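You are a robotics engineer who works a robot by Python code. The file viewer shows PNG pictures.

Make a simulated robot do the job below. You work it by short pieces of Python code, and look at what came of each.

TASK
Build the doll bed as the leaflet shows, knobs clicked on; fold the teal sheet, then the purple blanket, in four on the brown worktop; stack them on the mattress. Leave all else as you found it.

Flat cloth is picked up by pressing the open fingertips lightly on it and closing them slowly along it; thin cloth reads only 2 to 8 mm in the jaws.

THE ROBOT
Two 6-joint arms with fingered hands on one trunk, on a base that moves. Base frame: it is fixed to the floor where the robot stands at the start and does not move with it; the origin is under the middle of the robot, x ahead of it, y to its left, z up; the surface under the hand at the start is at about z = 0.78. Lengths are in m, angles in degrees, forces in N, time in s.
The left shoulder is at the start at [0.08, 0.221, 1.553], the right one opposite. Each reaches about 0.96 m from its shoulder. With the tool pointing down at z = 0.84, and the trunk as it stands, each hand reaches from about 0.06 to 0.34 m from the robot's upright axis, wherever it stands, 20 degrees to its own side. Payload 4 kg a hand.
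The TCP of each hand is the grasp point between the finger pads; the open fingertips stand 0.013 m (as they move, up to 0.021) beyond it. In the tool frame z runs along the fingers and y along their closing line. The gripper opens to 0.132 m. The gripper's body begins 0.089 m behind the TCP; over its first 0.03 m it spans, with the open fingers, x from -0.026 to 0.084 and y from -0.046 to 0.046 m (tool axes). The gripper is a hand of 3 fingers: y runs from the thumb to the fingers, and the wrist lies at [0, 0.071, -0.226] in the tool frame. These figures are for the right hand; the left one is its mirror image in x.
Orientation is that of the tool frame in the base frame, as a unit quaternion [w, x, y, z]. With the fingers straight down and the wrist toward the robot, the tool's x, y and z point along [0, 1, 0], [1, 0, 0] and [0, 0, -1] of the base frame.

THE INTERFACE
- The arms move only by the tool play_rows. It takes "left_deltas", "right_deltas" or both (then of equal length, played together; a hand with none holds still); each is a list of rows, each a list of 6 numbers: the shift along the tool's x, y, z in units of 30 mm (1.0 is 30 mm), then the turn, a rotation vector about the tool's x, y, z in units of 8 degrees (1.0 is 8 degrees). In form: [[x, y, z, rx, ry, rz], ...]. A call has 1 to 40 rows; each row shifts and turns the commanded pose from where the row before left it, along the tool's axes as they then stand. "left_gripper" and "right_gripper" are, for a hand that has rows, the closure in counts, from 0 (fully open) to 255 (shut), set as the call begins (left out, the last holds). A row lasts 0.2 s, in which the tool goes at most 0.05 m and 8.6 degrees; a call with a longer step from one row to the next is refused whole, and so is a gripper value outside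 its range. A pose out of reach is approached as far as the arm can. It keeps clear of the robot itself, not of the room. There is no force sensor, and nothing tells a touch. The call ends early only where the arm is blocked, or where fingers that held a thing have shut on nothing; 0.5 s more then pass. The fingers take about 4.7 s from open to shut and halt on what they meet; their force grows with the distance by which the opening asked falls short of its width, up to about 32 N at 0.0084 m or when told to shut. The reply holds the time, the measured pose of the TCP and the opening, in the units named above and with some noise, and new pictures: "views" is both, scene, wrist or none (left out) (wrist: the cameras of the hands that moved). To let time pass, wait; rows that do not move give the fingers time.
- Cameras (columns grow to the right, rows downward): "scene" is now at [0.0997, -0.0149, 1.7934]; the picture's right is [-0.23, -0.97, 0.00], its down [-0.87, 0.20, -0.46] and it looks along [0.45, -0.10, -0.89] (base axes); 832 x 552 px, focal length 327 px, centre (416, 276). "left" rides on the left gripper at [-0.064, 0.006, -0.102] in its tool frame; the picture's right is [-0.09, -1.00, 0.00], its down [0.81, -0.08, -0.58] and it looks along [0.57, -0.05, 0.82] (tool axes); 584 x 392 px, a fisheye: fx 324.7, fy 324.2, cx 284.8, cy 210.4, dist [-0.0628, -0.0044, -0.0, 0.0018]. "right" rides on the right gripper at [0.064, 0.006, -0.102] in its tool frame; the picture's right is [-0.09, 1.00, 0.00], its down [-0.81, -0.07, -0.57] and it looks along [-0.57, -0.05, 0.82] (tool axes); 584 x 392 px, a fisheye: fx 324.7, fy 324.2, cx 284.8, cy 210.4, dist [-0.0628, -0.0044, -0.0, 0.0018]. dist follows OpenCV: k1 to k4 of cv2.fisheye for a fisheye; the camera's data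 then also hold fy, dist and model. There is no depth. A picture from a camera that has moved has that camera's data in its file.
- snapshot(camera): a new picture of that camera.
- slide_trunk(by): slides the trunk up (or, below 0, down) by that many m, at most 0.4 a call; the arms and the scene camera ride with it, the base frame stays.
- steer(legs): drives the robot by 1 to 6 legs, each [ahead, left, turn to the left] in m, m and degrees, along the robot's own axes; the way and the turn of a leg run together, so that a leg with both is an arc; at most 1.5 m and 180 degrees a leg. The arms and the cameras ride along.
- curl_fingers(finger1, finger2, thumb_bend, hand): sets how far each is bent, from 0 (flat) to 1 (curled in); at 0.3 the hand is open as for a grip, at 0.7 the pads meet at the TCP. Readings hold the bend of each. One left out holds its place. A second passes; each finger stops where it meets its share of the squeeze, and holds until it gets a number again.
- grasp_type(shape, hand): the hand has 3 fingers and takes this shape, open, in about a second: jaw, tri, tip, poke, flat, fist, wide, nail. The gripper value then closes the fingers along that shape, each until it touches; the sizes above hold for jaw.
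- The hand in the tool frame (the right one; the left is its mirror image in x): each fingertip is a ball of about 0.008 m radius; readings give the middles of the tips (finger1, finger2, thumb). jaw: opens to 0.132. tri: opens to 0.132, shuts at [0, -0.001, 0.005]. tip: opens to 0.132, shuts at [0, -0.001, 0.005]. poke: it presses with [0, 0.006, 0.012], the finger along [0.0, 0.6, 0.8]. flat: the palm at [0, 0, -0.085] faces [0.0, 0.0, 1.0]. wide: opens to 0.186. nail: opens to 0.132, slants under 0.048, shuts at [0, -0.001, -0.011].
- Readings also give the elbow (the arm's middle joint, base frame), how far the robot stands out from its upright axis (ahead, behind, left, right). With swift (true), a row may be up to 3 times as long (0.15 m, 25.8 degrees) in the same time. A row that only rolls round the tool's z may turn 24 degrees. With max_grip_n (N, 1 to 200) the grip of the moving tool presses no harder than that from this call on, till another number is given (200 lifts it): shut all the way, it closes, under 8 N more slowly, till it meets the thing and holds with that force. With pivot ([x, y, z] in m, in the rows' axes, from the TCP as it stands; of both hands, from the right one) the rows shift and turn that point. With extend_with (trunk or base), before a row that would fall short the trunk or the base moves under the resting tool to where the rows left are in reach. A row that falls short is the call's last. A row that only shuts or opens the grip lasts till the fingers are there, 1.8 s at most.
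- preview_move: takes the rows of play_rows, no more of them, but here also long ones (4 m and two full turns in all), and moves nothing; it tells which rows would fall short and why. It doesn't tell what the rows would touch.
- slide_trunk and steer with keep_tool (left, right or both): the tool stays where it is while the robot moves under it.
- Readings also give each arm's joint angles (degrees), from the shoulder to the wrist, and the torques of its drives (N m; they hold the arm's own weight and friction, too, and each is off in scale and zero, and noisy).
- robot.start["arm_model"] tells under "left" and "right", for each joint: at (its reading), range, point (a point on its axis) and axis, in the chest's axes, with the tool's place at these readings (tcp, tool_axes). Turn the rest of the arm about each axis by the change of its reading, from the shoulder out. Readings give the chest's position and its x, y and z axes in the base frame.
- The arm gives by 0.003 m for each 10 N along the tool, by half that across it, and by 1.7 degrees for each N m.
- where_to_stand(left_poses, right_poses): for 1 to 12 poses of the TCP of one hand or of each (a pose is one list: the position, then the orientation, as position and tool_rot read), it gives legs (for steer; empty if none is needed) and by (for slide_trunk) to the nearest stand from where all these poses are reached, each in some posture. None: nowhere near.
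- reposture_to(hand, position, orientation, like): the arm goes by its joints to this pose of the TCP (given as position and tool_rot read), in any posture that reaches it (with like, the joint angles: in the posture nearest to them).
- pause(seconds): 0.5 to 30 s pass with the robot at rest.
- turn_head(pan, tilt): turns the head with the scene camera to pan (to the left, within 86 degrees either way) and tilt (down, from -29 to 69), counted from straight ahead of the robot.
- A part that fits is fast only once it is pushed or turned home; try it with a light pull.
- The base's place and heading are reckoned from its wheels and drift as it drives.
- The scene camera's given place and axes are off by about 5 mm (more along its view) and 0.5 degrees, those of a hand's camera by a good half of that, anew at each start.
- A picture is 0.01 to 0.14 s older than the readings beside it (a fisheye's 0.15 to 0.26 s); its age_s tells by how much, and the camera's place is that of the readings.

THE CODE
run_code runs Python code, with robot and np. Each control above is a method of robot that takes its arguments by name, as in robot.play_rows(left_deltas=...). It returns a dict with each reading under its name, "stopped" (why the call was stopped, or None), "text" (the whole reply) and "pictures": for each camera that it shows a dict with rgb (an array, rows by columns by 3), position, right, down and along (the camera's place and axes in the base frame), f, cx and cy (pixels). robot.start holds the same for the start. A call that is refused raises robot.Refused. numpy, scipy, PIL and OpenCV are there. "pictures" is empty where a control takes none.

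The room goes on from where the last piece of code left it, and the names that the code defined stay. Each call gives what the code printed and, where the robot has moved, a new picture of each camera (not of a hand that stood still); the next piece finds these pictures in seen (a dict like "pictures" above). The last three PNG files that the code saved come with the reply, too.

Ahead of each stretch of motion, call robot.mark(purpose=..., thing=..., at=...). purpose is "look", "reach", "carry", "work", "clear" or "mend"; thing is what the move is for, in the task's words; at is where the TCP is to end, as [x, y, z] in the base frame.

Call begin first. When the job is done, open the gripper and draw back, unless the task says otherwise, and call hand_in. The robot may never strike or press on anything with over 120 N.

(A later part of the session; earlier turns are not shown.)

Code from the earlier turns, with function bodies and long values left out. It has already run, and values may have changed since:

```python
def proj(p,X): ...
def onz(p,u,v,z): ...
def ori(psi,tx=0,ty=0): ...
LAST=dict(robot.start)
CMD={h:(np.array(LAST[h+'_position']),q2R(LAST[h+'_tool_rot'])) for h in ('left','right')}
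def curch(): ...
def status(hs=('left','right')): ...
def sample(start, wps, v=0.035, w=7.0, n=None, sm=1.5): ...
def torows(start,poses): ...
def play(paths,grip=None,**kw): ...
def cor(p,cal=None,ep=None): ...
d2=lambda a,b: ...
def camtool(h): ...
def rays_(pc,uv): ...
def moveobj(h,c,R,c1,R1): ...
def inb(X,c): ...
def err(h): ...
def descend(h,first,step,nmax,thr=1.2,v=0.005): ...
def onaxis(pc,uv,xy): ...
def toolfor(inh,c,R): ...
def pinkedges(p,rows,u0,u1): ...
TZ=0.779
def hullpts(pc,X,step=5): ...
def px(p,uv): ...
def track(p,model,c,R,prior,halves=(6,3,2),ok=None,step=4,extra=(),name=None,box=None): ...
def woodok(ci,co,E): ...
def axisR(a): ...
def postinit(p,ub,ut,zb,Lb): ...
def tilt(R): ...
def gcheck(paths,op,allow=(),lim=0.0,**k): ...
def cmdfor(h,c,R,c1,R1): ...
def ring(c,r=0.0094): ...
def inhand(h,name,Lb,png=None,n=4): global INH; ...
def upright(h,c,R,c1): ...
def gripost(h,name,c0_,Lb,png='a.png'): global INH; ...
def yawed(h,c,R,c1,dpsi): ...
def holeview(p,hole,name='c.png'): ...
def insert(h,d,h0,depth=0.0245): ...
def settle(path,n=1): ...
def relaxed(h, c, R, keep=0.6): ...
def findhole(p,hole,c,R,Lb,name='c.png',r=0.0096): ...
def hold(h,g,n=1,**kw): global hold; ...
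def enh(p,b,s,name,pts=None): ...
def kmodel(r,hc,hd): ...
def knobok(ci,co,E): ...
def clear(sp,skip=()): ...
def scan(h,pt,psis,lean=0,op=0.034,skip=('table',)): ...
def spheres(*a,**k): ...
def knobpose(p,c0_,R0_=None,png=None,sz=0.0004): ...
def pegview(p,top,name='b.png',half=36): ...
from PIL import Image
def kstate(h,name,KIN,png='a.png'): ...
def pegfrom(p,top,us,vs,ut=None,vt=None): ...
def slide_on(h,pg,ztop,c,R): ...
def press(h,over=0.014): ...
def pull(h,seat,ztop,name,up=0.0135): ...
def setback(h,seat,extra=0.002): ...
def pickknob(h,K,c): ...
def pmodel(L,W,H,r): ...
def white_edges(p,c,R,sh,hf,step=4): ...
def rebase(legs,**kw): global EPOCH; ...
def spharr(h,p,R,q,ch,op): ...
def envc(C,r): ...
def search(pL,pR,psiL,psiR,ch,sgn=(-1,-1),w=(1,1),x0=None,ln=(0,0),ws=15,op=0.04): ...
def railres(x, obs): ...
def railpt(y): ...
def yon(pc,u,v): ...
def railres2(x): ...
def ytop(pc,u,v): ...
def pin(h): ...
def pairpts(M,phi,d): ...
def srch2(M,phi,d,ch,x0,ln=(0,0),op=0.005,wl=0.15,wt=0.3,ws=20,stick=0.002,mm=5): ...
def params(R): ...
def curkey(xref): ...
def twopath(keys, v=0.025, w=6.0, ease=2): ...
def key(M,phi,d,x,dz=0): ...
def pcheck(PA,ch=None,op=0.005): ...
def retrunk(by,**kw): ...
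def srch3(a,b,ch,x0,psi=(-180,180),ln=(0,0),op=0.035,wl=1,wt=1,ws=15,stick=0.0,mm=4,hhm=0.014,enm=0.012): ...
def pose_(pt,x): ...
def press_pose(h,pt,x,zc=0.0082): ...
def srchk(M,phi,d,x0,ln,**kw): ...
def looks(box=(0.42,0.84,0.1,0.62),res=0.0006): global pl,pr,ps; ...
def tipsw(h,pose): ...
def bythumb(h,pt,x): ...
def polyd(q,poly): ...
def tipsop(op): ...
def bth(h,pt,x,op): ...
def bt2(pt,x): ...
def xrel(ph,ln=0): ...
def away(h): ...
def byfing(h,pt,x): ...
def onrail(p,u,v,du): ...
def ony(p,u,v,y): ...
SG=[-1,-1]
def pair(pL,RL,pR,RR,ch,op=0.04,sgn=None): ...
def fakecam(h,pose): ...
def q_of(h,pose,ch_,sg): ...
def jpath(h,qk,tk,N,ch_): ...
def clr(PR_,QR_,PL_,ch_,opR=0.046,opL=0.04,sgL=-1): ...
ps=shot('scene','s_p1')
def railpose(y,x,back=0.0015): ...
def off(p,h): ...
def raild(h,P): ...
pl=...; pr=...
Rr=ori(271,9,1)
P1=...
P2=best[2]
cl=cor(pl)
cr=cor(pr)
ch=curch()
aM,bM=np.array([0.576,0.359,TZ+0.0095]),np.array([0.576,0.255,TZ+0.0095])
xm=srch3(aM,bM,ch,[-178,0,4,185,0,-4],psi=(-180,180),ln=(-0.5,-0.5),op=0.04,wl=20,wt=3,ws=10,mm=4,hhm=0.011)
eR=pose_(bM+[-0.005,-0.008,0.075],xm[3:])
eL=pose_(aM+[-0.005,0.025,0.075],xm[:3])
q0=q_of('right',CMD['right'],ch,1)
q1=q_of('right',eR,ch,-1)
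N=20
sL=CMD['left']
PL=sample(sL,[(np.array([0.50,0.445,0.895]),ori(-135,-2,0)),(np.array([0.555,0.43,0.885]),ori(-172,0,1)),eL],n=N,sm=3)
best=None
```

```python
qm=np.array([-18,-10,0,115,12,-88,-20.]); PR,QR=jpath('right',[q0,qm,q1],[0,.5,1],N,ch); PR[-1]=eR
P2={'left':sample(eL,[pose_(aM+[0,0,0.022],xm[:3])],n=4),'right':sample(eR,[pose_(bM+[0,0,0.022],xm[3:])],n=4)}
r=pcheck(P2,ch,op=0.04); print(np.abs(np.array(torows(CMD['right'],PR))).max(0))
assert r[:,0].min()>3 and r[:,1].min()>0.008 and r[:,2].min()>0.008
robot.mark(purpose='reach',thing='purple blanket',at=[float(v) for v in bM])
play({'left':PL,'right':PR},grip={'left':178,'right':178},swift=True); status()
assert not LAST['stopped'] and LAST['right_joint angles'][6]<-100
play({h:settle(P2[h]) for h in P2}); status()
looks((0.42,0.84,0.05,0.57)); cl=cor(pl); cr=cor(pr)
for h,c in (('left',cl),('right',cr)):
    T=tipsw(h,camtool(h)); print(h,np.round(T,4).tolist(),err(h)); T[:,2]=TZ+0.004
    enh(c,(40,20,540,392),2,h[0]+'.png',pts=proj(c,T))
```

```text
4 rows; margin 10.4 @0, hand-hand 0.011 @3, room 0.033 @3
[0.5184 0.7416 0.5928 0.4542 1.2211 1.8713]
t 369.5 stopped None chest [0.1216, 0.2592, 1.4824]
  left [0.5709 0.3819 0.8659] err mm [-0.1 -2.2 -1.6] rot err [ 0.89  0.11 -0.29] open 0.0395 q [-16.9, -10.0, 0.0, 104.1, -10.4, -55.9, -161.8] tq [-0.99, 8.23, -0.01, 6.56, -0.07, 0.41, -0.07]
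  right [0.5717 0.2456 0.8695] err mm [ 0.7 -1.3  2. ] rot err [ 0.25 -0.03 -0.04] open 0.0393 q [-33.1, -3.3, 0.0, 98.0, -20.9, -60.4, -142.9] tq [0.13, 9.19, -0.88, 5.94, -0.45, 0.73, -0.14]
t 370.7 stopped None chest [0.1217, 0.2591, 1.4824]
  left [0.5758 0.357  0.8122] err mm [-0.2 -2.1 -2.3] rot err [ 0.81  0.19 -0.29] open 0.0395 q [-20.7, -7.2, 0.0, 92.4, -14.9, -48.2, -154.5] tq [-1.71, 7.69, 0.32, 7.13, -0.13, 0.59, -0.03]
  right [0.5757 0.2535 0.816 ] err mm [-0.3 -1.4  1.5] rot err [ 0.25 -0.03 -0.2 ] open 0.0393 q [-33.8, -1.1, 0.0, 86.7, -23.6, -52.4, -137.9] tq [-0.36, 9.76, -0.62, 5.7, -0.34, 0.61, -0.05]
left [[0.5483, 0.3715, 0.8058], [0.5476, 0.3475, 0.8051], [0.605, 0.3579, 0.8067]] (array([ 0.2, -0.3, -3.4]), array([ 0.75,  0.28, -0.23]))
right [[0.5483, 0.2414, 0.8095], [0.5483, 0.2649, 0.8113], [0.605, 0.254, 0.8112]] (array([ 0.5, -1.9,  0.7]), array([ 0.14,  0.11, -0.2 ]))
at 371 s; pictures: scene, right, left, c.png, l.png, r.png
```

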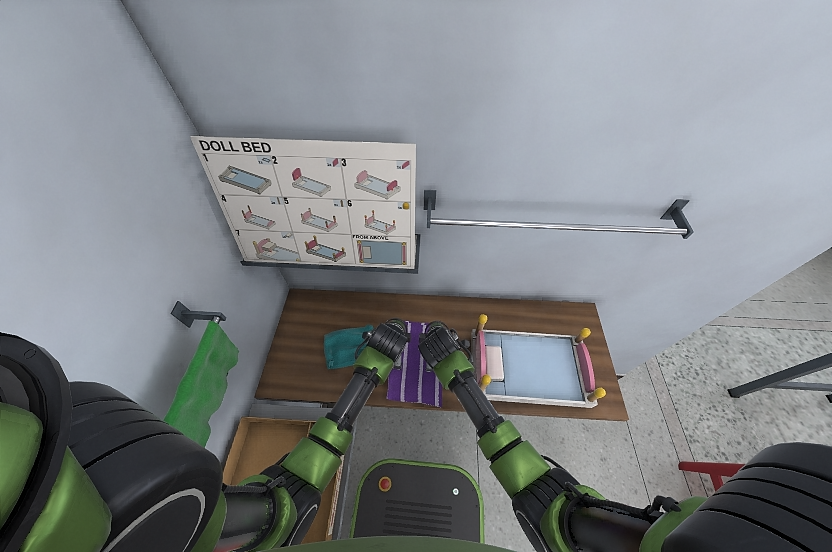

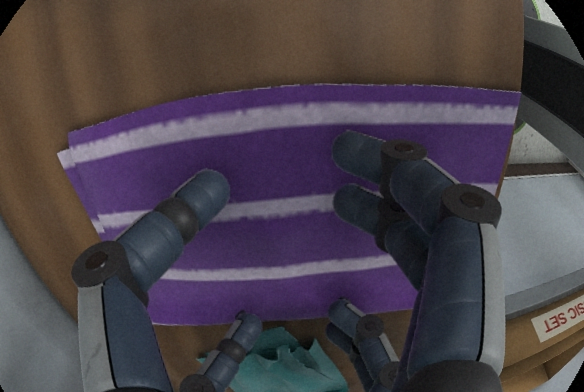

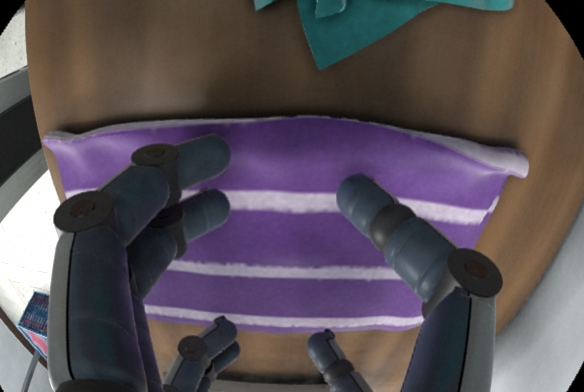

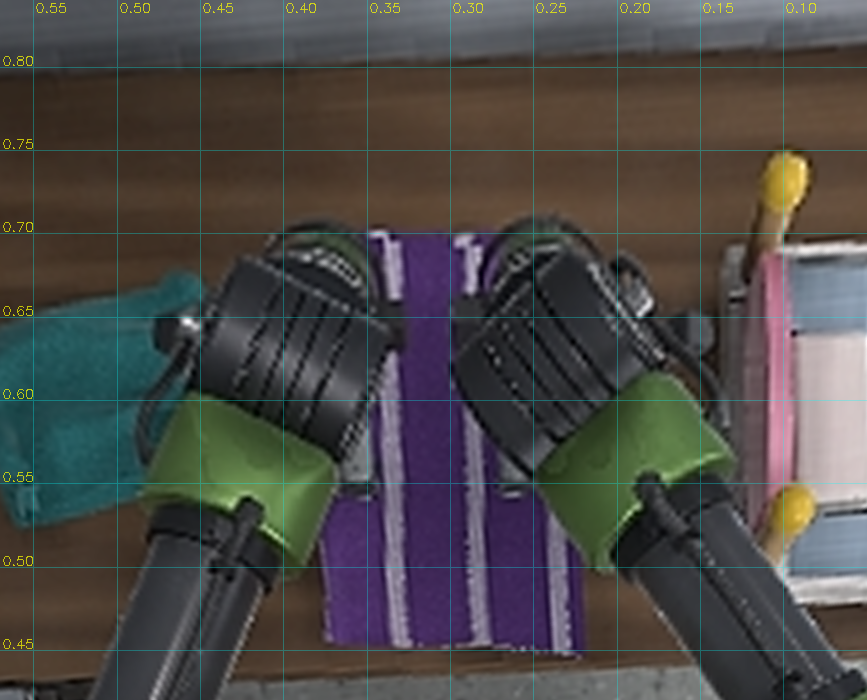

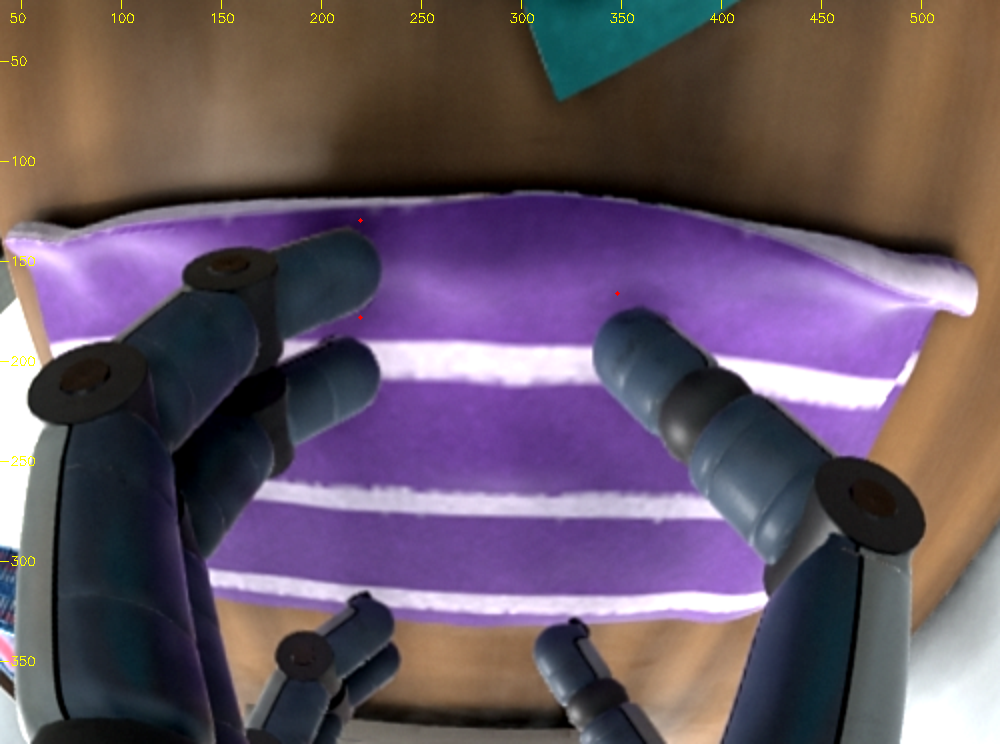

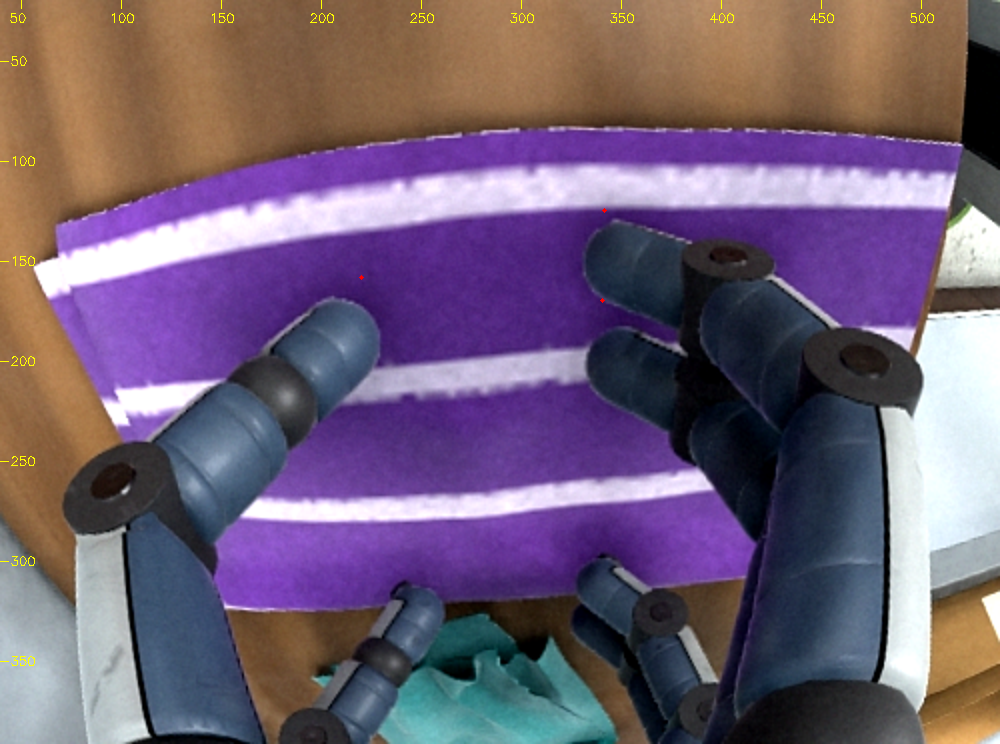

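```python
robot.mark(purpose='work',thing='purple blanket',at=[0.62,0.255,0.805])
PP={}
for h,pt,x in (('left',aM+[-0.0005,-0.0025,0],xm[:3]),('right',bM+[-0.0005,0.0005,0],xm[3:])):
    e_,er=err(h); x=np.array(x)-[0,0,0]
    P_,R_=press_pose(h,pt,x,zc=0.0090); P_=P_-np.array(e_)/1000; PP[h]=(P_,R_)
play({h:settle(sample(CMD[h],[PP[h]],n=4)) for h in PP})
for h in PP: print(h,err(h),np.round((tipsw(h,camtool(h))-[0,0,TZ])*1000,1).tolist())
hold(['left','right'],255,9,max_grip_n=8)
for h in PP: print(h,err(h),LAST[h+'_opening'],np.round((tipsw(h,camtool(h))-[0,0,TZ])*1000,1).tolist())
play({h:settle(sample(CMD[h],[(CMD[h][0]+[0,0,0.03],CMD[h][1])],n=4)) for h in PP})
status(); looks((0.42,0.84,0.05,0.57))
Image.fromarray(np.vstack([pl['rgb'],pr['rgb']])).resize((876,1176),Image.BICUBIC).save('b.png')
```

```text
left tip heights mm [8.4 8.1 9.8]
right tip heights mm [7.7 9.4 9.4]
left (array([ 0.2,  0.3, -1.7]), array([ 0.83,  0.12, -0.25])) [[549.6, 369.0, 10.7], [547.5, 346.7, 11.6], [604.4, 356.3, 11.4]]
right (array([ 1.5, -1.9,  3.3]), array([ 0.12, -0.09, -0.15])) [[548.9, 242.5, 10.6], [548.3, 267.3, 12.0], [605.1, 256.5, 12.0]]
left (array([ 0.2,  0. , -1.1]), array([ 0.72,  0.17, -0.3 ])) 0.0 [[571.3, 369.8, 11.9], [571.5, 345.4, 10.6], [585.8, 356.2, 12.4]]
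right (array([ 0.9, -1.3,  3.1]), array([ 0.18, -0.01, -0.14])) 0.004 [[567.1, 243.4, 10.9], [570.1, 268.1, 11.1], [587.6, 257.0, 11.7]]
t 377.7 stopped None chest [0.1219, 0.2592, 1.4824]
  left [0.575  0.3548 0.8238] err mm [-0.3 -2.1 -2.6] rot err [ 0.81  0.19 -0.29] open 0.0 q [-21.2, -7.5, 0.0, 94.7, -14.7, -50.1, -154.7] tq [-0.11, 8.0, 0.18, 7.47, -0.25, 0.37, -0.17]
  right [0.5752 0.2559 0.8229] err mm [ 0.2 -1.4  1.2] rot err [ 0.25 -0.03 -0.2 ] open 0.0034 q [-34.2, -1.2, 0.0, 88.0, -23.5, -53.6, -138.1] tq [-0.27, 9.05, -0.46, 6.82, -0.52, 0.32, -0.21]
at 378 s; pictures: scene, right, left, c.png, b.png
```

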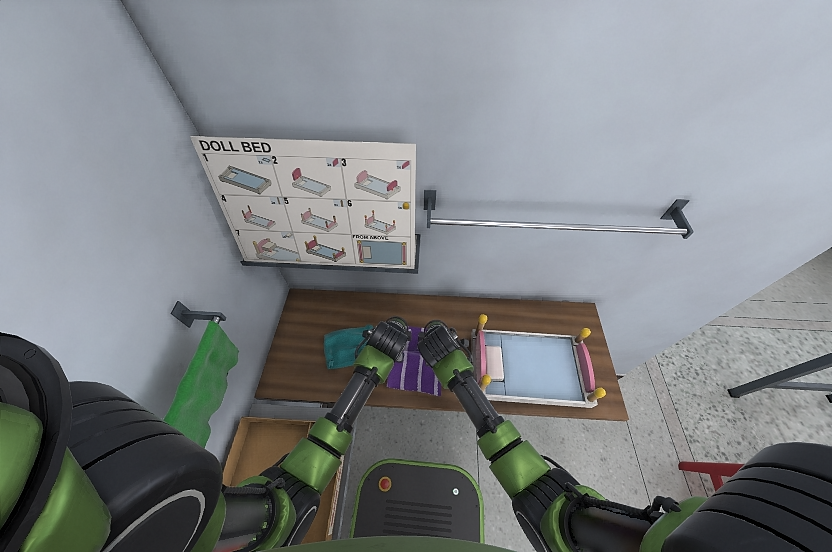

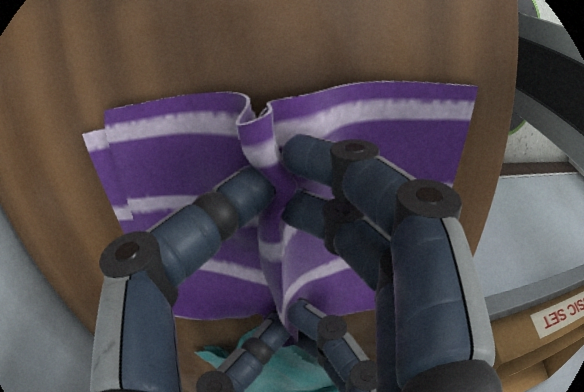

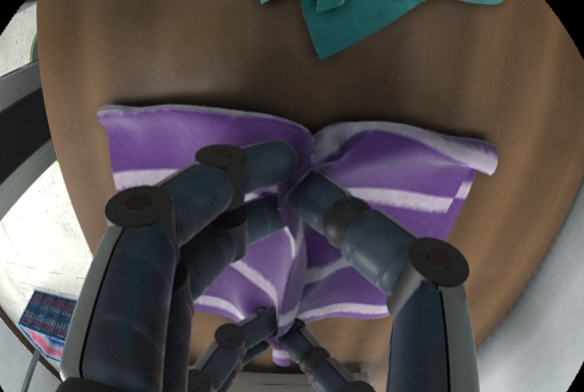

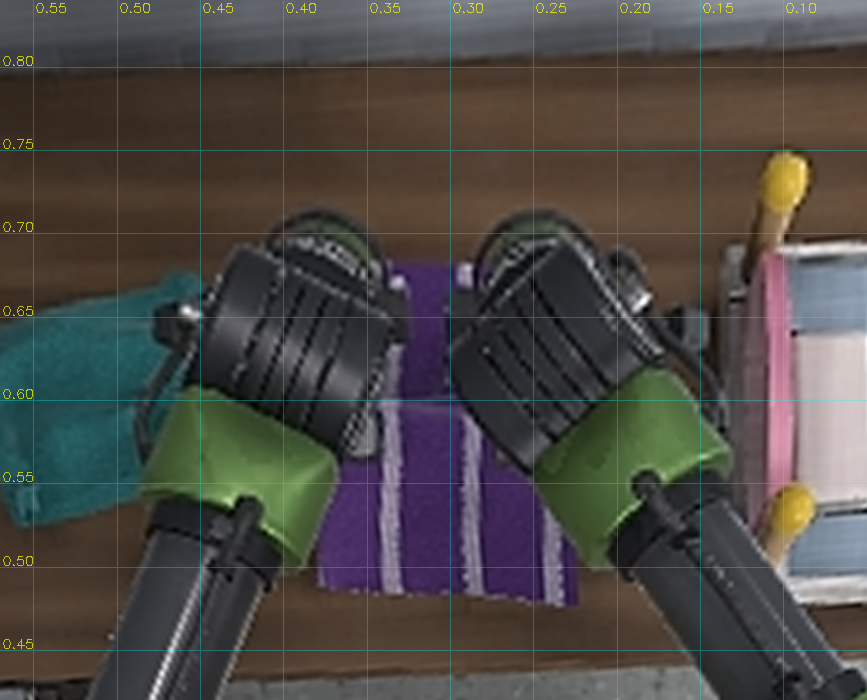

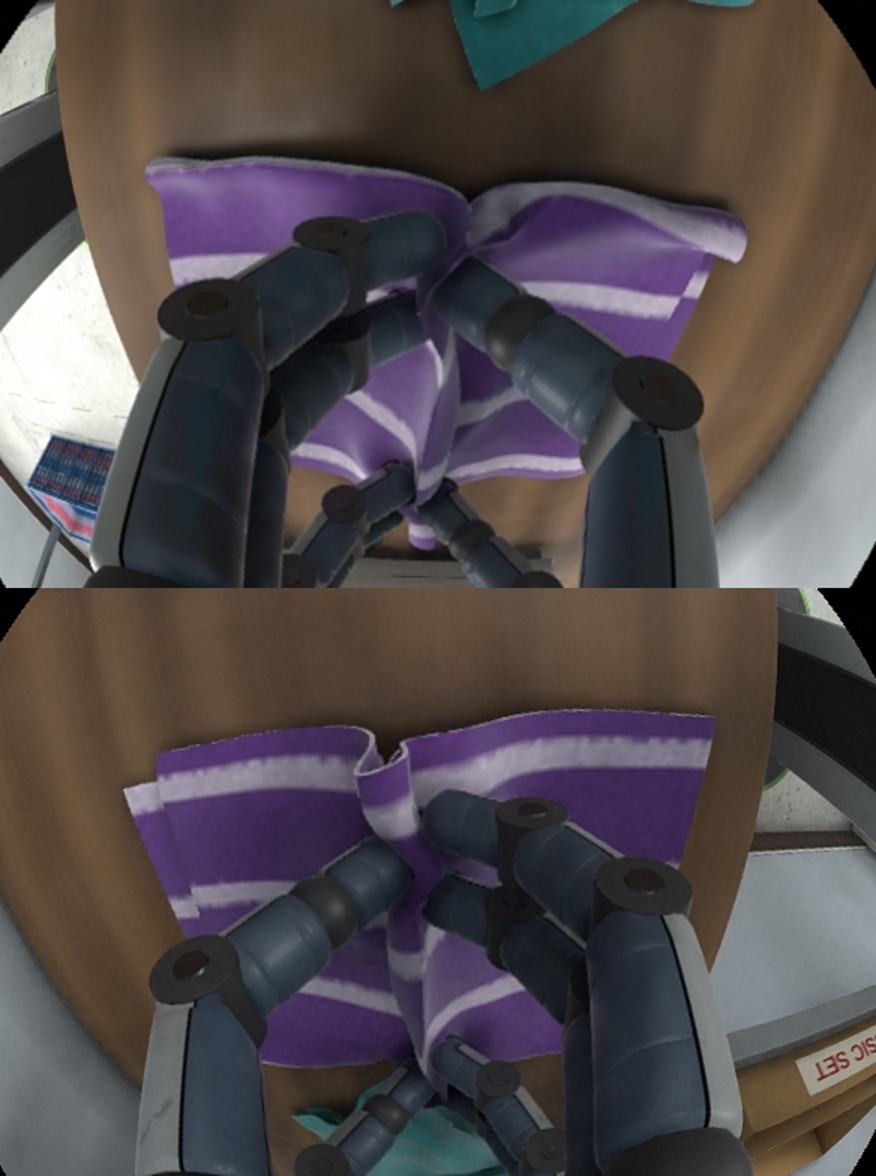

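```python
cl=cor(pl); cr=cor(pr); cs=cor(ps)
for uv in [(124,789),(157,752),(172,915),(198,917),(716,717),(680,860)]: print('R',uv,np.round(onz(cr,uv[0]/1.5,(uv[1]-588)/1.5,TZ+0.004),4))
for uv in [(147,168),(170,275),(745,245),(710,258),(668,318),(675,350)]: print('L',uv,np.round(onz(cl,uv[0]/1.5,uv[1]/1.5,TZ+0.005),4))
enh(pr,(200,70,360,260),5.5,'a.png'); enh(pl,(220,100,400,260),5.5,'b.png'); enh(ps,(375,315,455,405),10,'c.png')
```

```text
R (124, 789) [0.6827 0.2341 0.783 ]
R (157, 752) [0.6632 0.2235 0.783 ]
R (172, 915) [0.6825 0.2925 0.783 ]
R (198, 917) [0.6699 0.2944 0.783 ]
R (716, 717) [0.4735 0.2234 0.783 ]
R (680, 860) [0.4787 0.2818 0.783 ]
L (147, 168) [0.4806 0.376  0.784 ]
L (170, 275) [0.4819 0.3334 0.784 ]
L (745, 245) [0.6951 0.3628 0.784 ]
L (710, 258) [0.6799 0.355  0.784 ]
L (668, 318) [0.6707 0.3269 0.784 ]
L (675, 350) [0.6808 0.3112 0.784 ]
at 378 s; pictures: a.png, b.png, c.png
```

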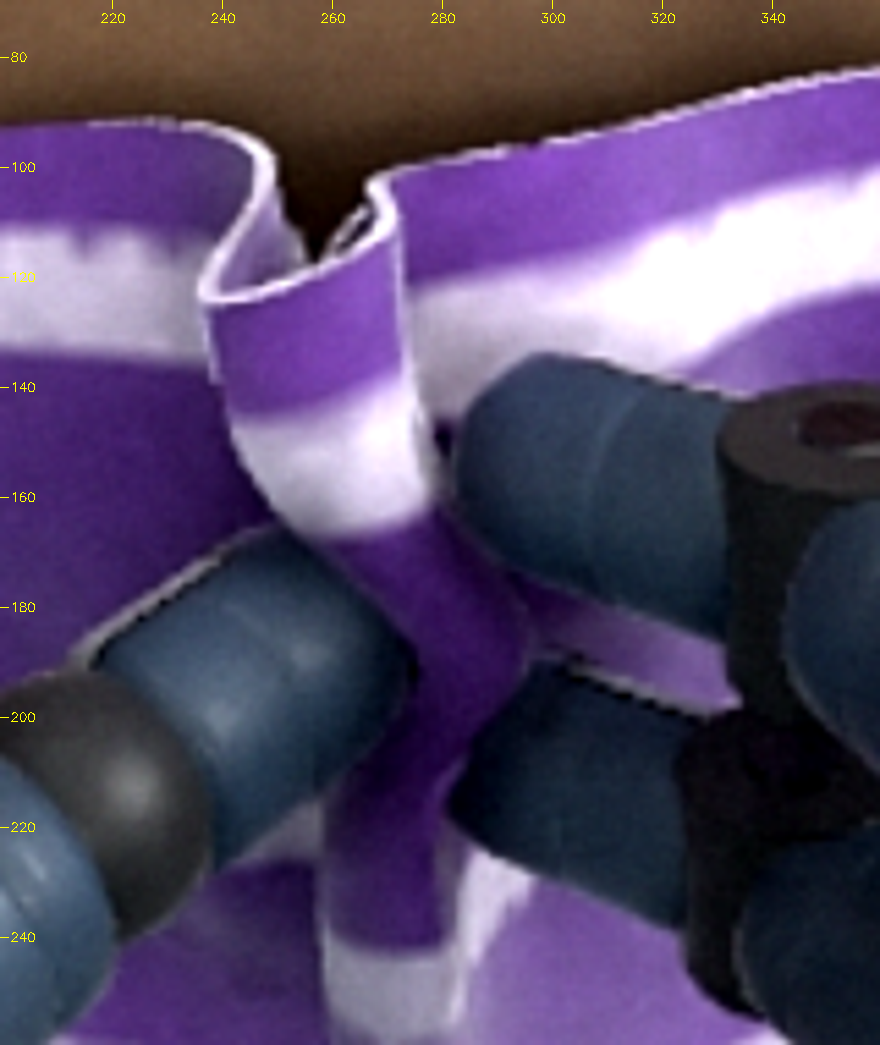

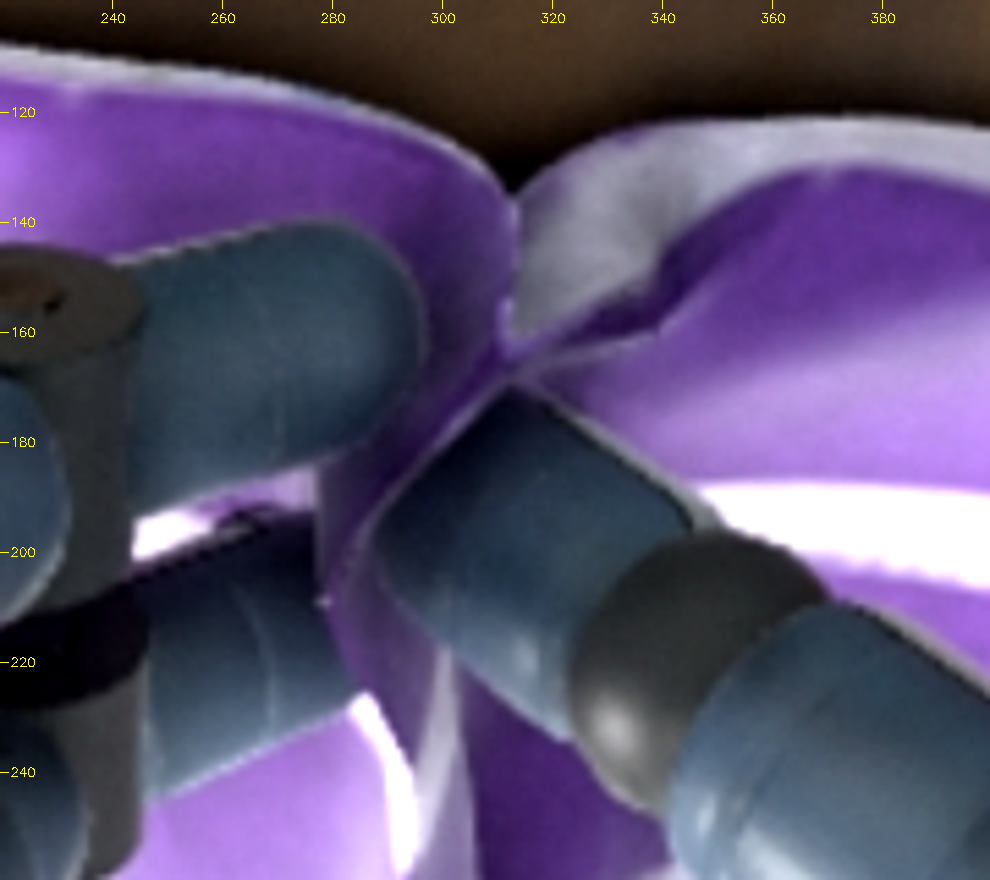

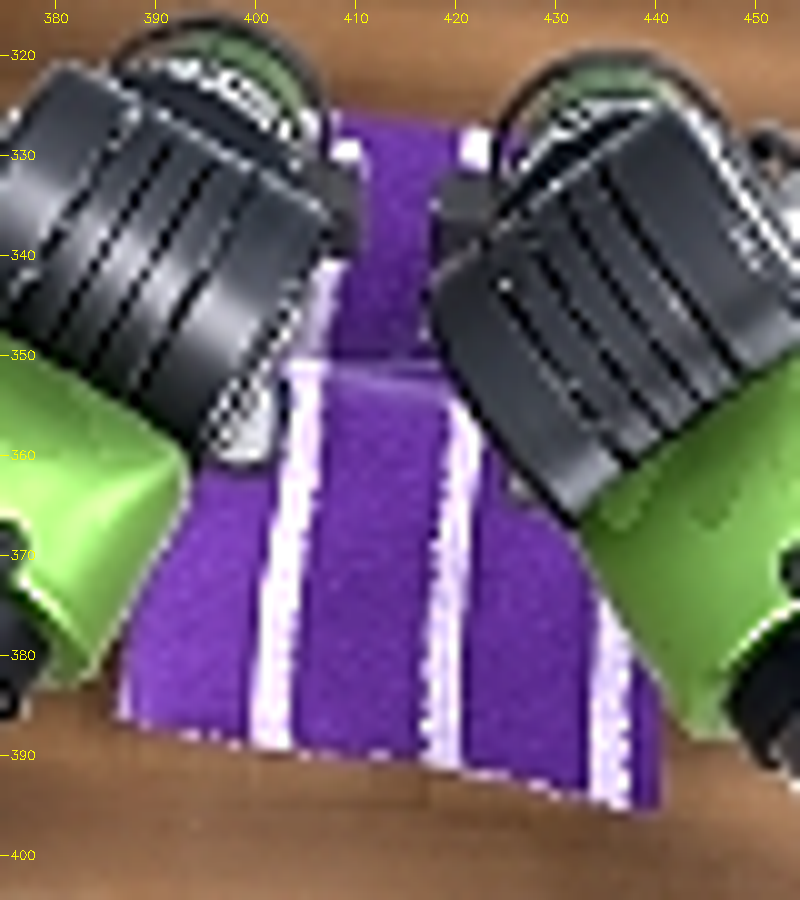

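```python
print(np.round(onz(cr,256,112,TZ),4))
k0=curkey(xm); print(np.round(k0,3))
def kk(M,ln=0,k=None):
    k=(k0 if k is None else k).copy(); k[:3]=M; k[7]+=ln; k[10]+=ln; return k
yM=k0[1]
PA=twopath([k0,kk([0.574,yM+0.002,0.862],1)],v=0.013); pcheck(PA,ch)
play({h:settle(PA[h]) for h in PA})
looks((0.42,0.84,0.05,0.57)); cl=cor(pl); cr=cor(pr)
Image.fromarray(np.vstack([pl['rgb'],pr['rgb']])).resize((876,1176),Image.BICUBIC).save('b.png'); print(LAST['left_opening'],LAST['right_opening'])
```

```text
[0.5864 0.239  0.779 ]
[   0.575    0.307    0.82    -0.173    0.099    0.005 -181.67    -0.497    1.865  181.67    -0.497   -1.865]
6 rows; margin 14.7 @5, hand-hand 0.006 @0, room 0.041 @0
0.0 0.0032
at 379 s; pictures: scene, right, left, c.png, b.png
```

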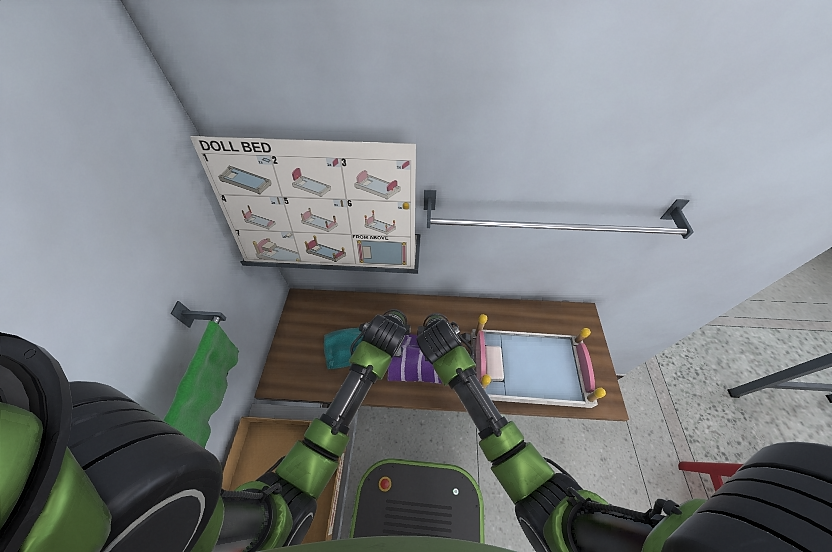

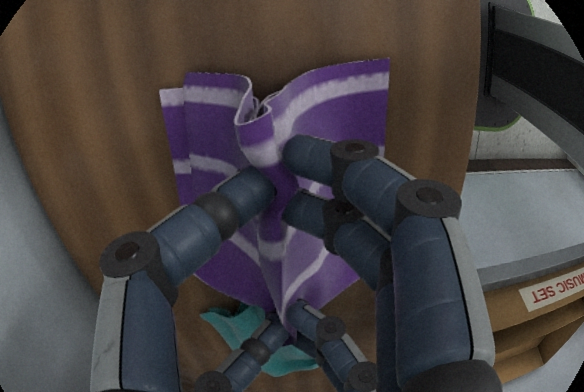

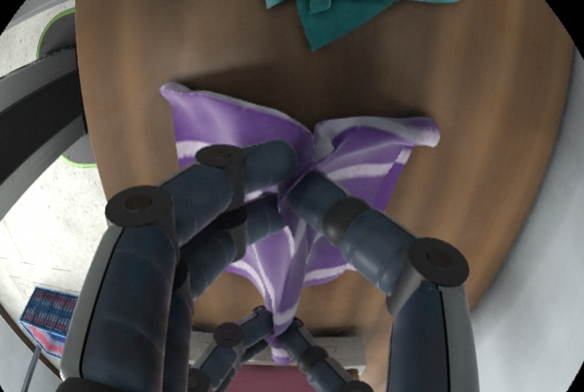

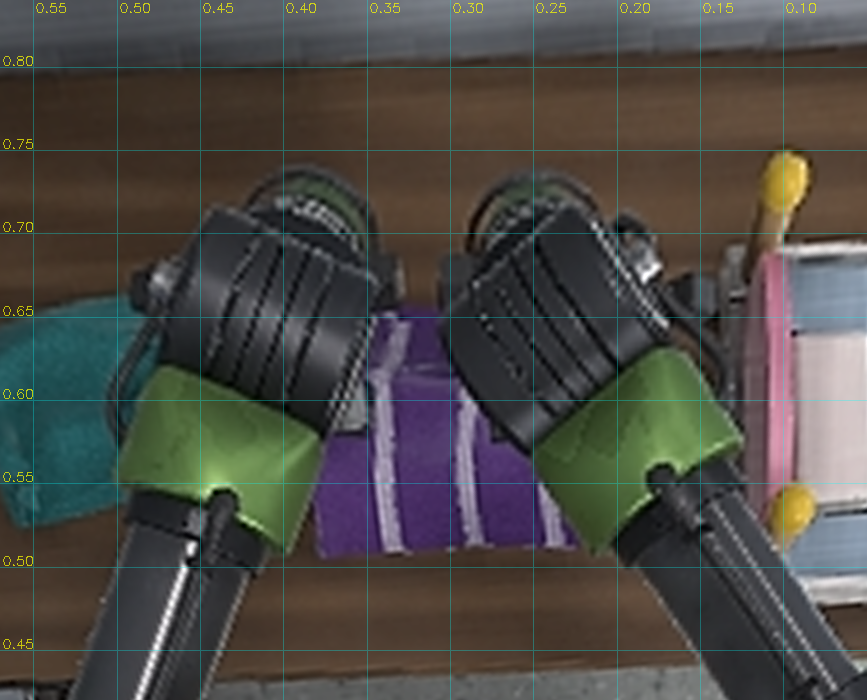

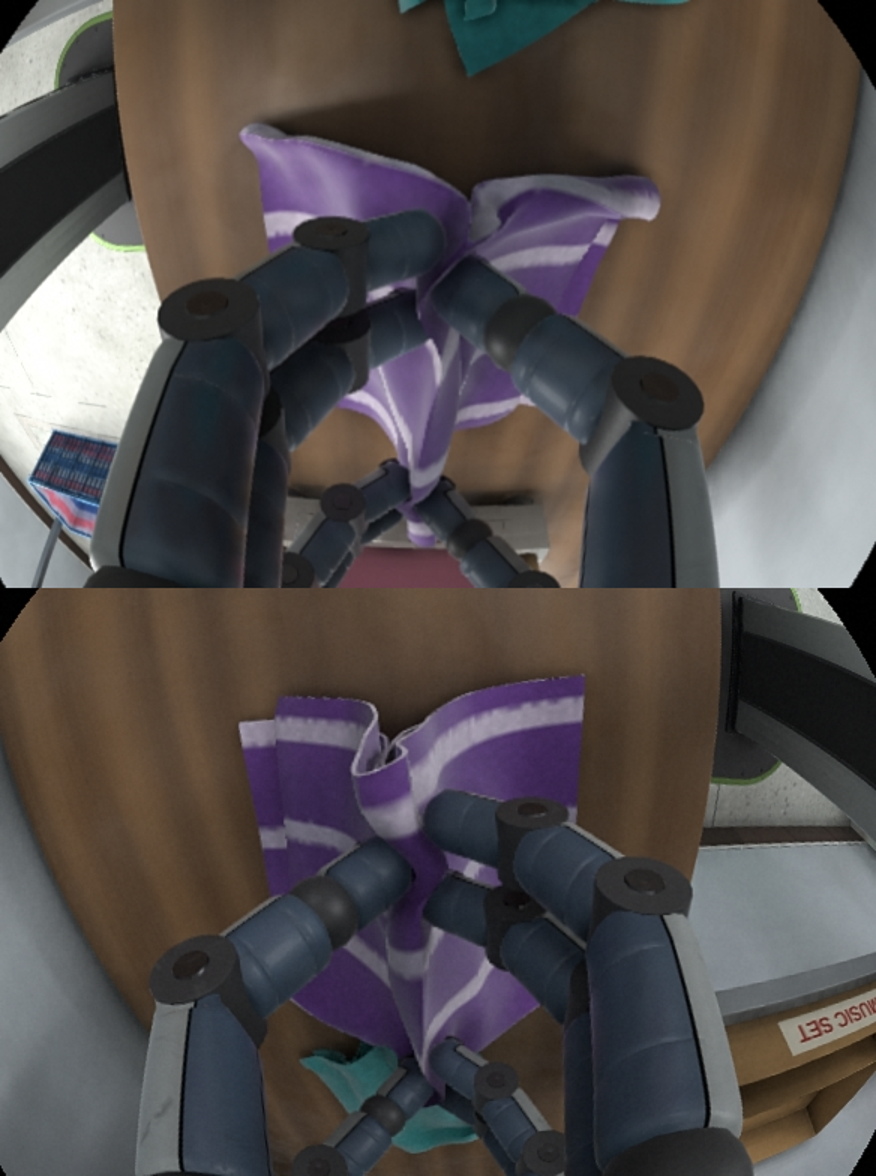

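```python
k1=curkey(xm)
PA=twopath([k1,kk([0.562,yM+0.003,0.897],2),kk([0.525,yM+0.003,0.918],4)],v=0.015); r=pcheck(PA,ch)
assert r[:,0].min()>3 and r[:,1].min()>0.004
play({h:settle(PA[h],2) for h in PA})
looks((0.42,0.84,0.05,0.57)); cl=cor(pl); cr=cor(pr)
Image.fromarray(np.vstack([pl['rgb'],pr['rgb']])).resize((876,1176),Image.BICUBIC).save('b.png'); print(LAST['left_opening'],LAST['right_opening'])
```

```text
8 rows; margin 14.3 @2, hand-hand 0.007 @0, room 0.072 @0
0.0 0.0032
at 382 s; pictures: scene, right, left, c.png, b.png
```

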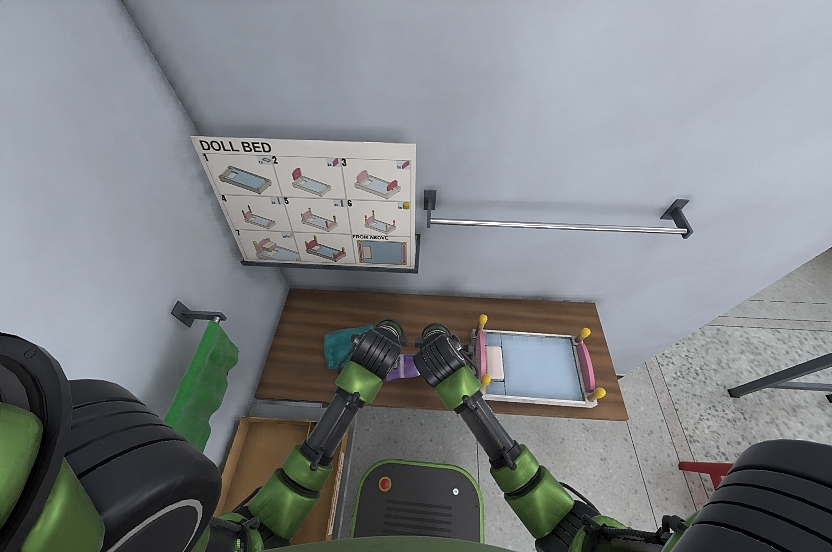

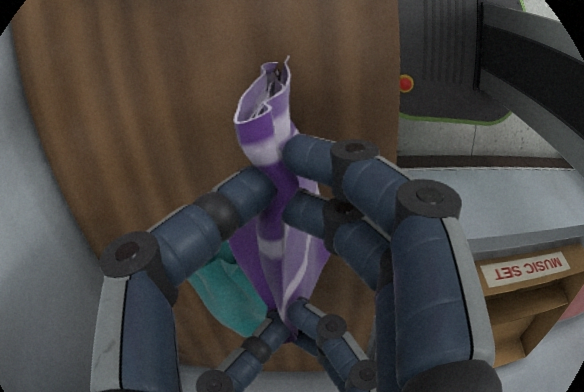

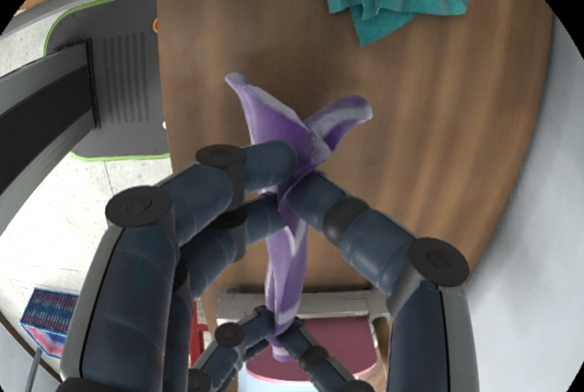

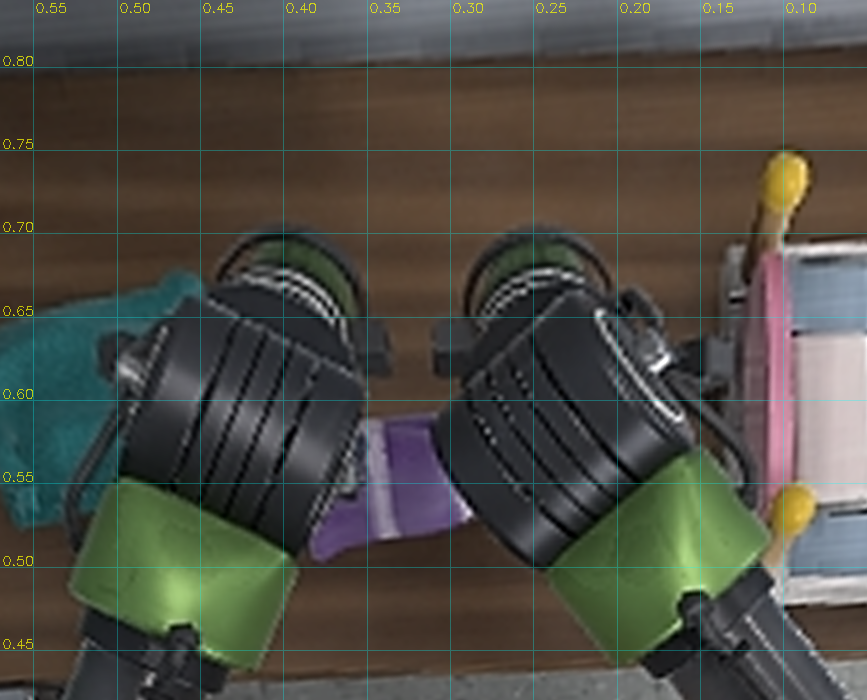

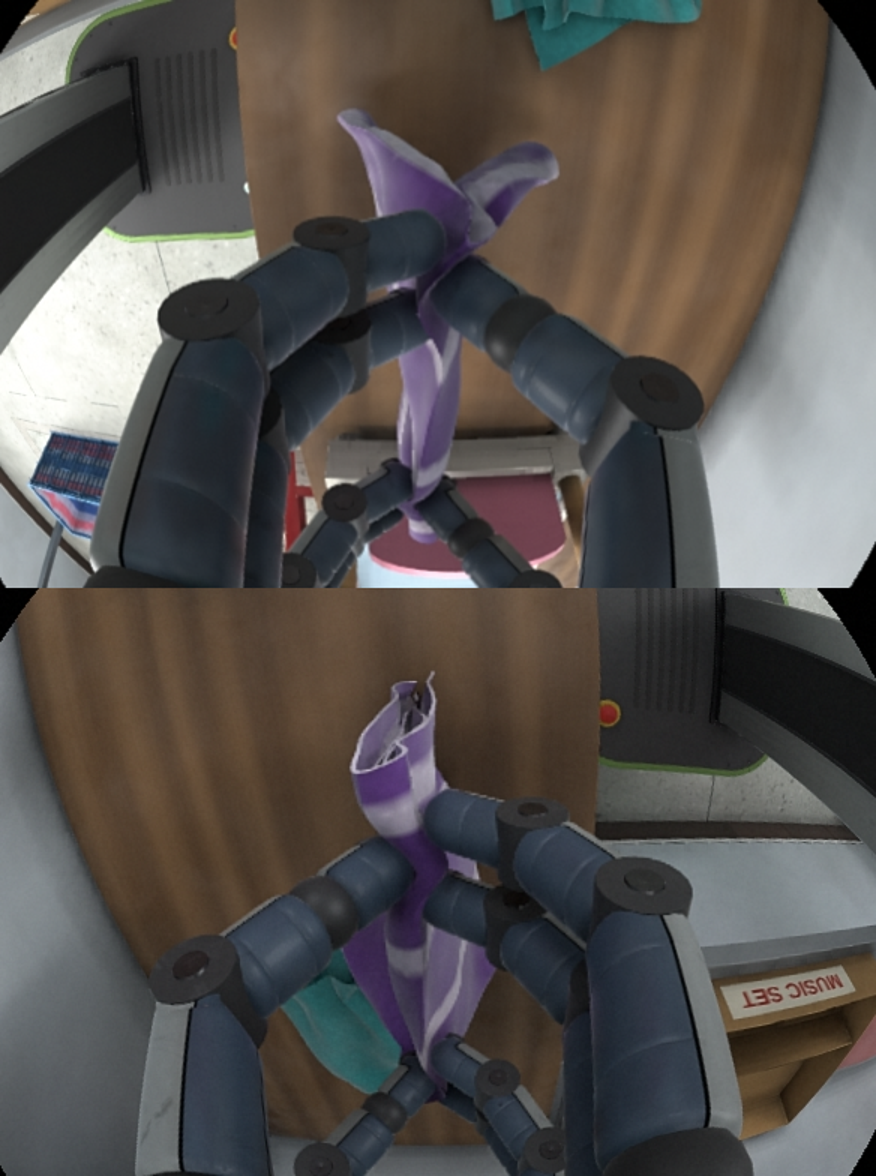

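```python
print('far corner',[np.round(onz(cl,556/1.5,160/1.5,z),3) for z in (0.80,0.81,0.82)],'near',np.round(onz(cl,340/1.5,115/1.5,0.81),3))
k1=curkey(xm); y_=yM+0.001
K=[k1,kk([0.445,y_,0.917],3),kk([0.385,y_,0.897],0),kk([0.372,y_,0.858],-2),kk([0.41,y_,0.846],-3),kk([0.48,y_,0.838],-4),kk([0.55,y_,0.820],-5),kk([0.60,y_,0.805],-6)]
PB=twopath(K,v=0.02,w=5); r=pcheck(PB,ch); print(np.round(r.T,3))
pv=robot.preview_move(left_deltas=torows(CMD['left'],PB['left']),right_deltas=torows(CMD['right'],PB['right'])); print(pv['text'][:600])
```

```text
far corner [array([0.596, 0.357, 0.8  ]), array([0.592, 0.36 , 0.81 ]), array([0.589, 0.364, 0.82 ])] near [0.494 0.376 0.81 ]
23 rows; margin 12.1 @22, hand-hand 0.005 @22, room 0.033 @15
[[18.765 20.402 23.036 22.332 20.789 19.665 19.352 19.936 22.316 25.845 27.959 30.477 30.734 27.022 23.869 21.243 19.087 17.28  15.718 14.333 13.117 12.392
  12.053]
 [ 0.007  0.007  0.007  0.007  0.007  0.007  0.007  0.006  0.006  0.006  0.006  0.006  0.006  0.006  0.006  0.005  0.005  0.005  0.005  0.005  0.005  0.005
   0.005]
 [ 0.084  0.082  0.082  0.085  0.091  0.098  0.09   0.085  0.079  0.074  0.074  0.072  0.056  0.044  0.036  0.033  0.036  0.044  0.041  0.038  0.036  0.035
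   0.034]]
every row is in reach
left fingertips at the last pose, as now bent (base frame): [[0.596, 0.368, 0.805], [0.596, 0.344, 0.804], [0.61, 0.355, 0.804]]
right fingertips at the last pose, as now bent (base frame): [[0.591, 0.245, 0.803], [0.594, 0.269, 0.804], [0.611, 0.258, 0.804]]
at 382 s; pictures: scene
```

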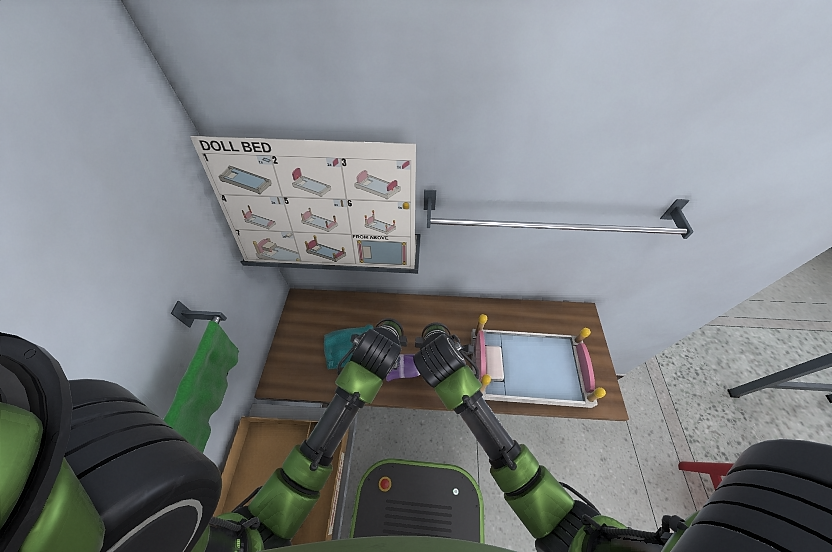

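```python
K=[k1,kk([0.44,y_,0.917],3),kk([0.372,y_,0.900],1),kk([0.354,y_,0.864],0),kk([0.40,y_,0.850],-1),kk([0.48,y_,0.840],-2),kk([0.55,y_,0.821],-3),kk([0.60,y_,0.806],-4)]
PB=twopath(K,v=0.02,w=5); r=pcheck(PB,ch)
pv=robot.preview_move(left_deltas=torows(CMD['left'],PB['left']),right_deltas=torows(CMD['right'],PB['right'])); print(pv['text'][:60])
assert r[:,0].min()>3 and r[:,1].min()>0.004 and r[:,2].min()>0.01 and 'every row is in reach' in pv['text']
play({h:settle(PB[h],1) for h in PB}); status()
looks((0.42,0.84,0.05,0.57)); cl=cor(pl); cr=cor(pr)
Image.fromarray(np.vstack([pl['rgb'],pr['rgb']])).resize((876,1176),Image.BICUBIC).save('b.png')
```

```text
25 rows; margin 13.0 @24, hand-hand 0.005 @24, room 0.033 @17
every row is in reach
left fingertips at the last pose, as n
STOPPED stopped in row 9 (left hand): the arm was blocked; the commanded pose is now the measured one
time: 384.5
left_position: [0.3996, 0.3508, 0.9164]
left_tool_rot: [0.002, -0.695, 0.719, -0.017]
left_opening: 0.0
left_shape: jaw
left_bend: [0.72, 0.72, 0.69]
left_fingertips: [[-0.0123, 0.0044, 0.0036], [0.0116, 0.0033, 0.0069], [-0.0002, -0.0102, 0.0039]]
left_joint angles: [-43.0, -33.8, 0.0, 128.4, -28.1, -63.2, -132.6]
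left_joint torques: [-2.38, -3.7, -0.35, 6.9, -0.4, 0.2, 0.07]
left_elbow: [0.07, 0.6, 1.15]
right_position: [0.4019, 0.2537, 0.9138]
right_tool_rot: [-0.025, 0.716, -0.697, -0.003]
right_opening: 0.0032
right_shape: jaw
right_bend: [0.69, 0.71, 0.68]
right_fingertips: [[0.0118, 0.0102, 0.0063], [-0.0124, 0.0047, 0.0052], [0.0001, -0.0111, 0.0027]]
right_joint angles: [-59.9, -20.8, 0.0, 120.3, -35.0, -75.9, -119.4]
right_joint torques: [1.24, 4.17, -0.66, 5.49, -0.71, 0.45, -0.15]
right_elbow: [0.15, -0.047, 1.119]
left joints allow a turn about the tool's z of: [20.0, -20.0]
right joints allow a turn about the tool's z of: [20.0, -40.0]
trunk travel left (down, up): [-0.734, 0.106]
robot x, y, heading: [0.122, 0.2584, 0.1]
stands out: [0.34, 0.29, 0.41, 0.39]
chest position: [0.1217, 0.249, 1.4825]
chest axes: [[1.0, -0.0004, -0.0014], [0.0004, 1.0, 0.0065], [0.0014, -0.0065, 1.0]]
head pan, tilt: [5.0, 55.0]
stopped in row 9 (left hand): the arm was blocked; the commanded pose is now the measured one
t 384.5 stopped stopped in row 9 (left hand): the arm was blocked; the commanded pose is now the measured one chest [0.1217, 0.249, 1.4825]
  left [0.3996 0.3508 0.9164] err mm [-200.9   -7.1  104. ] rot err [ 0.49 -6.07 -0.28] open 0.0 q [-43.0, -33.8, 0.0, 128.4, -28.1, -63.2, -132.6] tq [-2.38, -3.7, -0.35, 6.9, -0.4, 0.2, 0.07]
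  right [0.4019 0.2537 0.9138] err mm [-198.3   -4.6  106.2] rot err [ 0.56 -6.3  -0.17] open 0.0032 q [-59.9, -20.8, 0.0, 120.3, -35.0, -75.9, -119.4] tq [1.24, 4.17, -0.66, 5.49, -0.71, 0.45, -0.15]
at 387 s; pictures: scene, right, left, c.png, b.png
```

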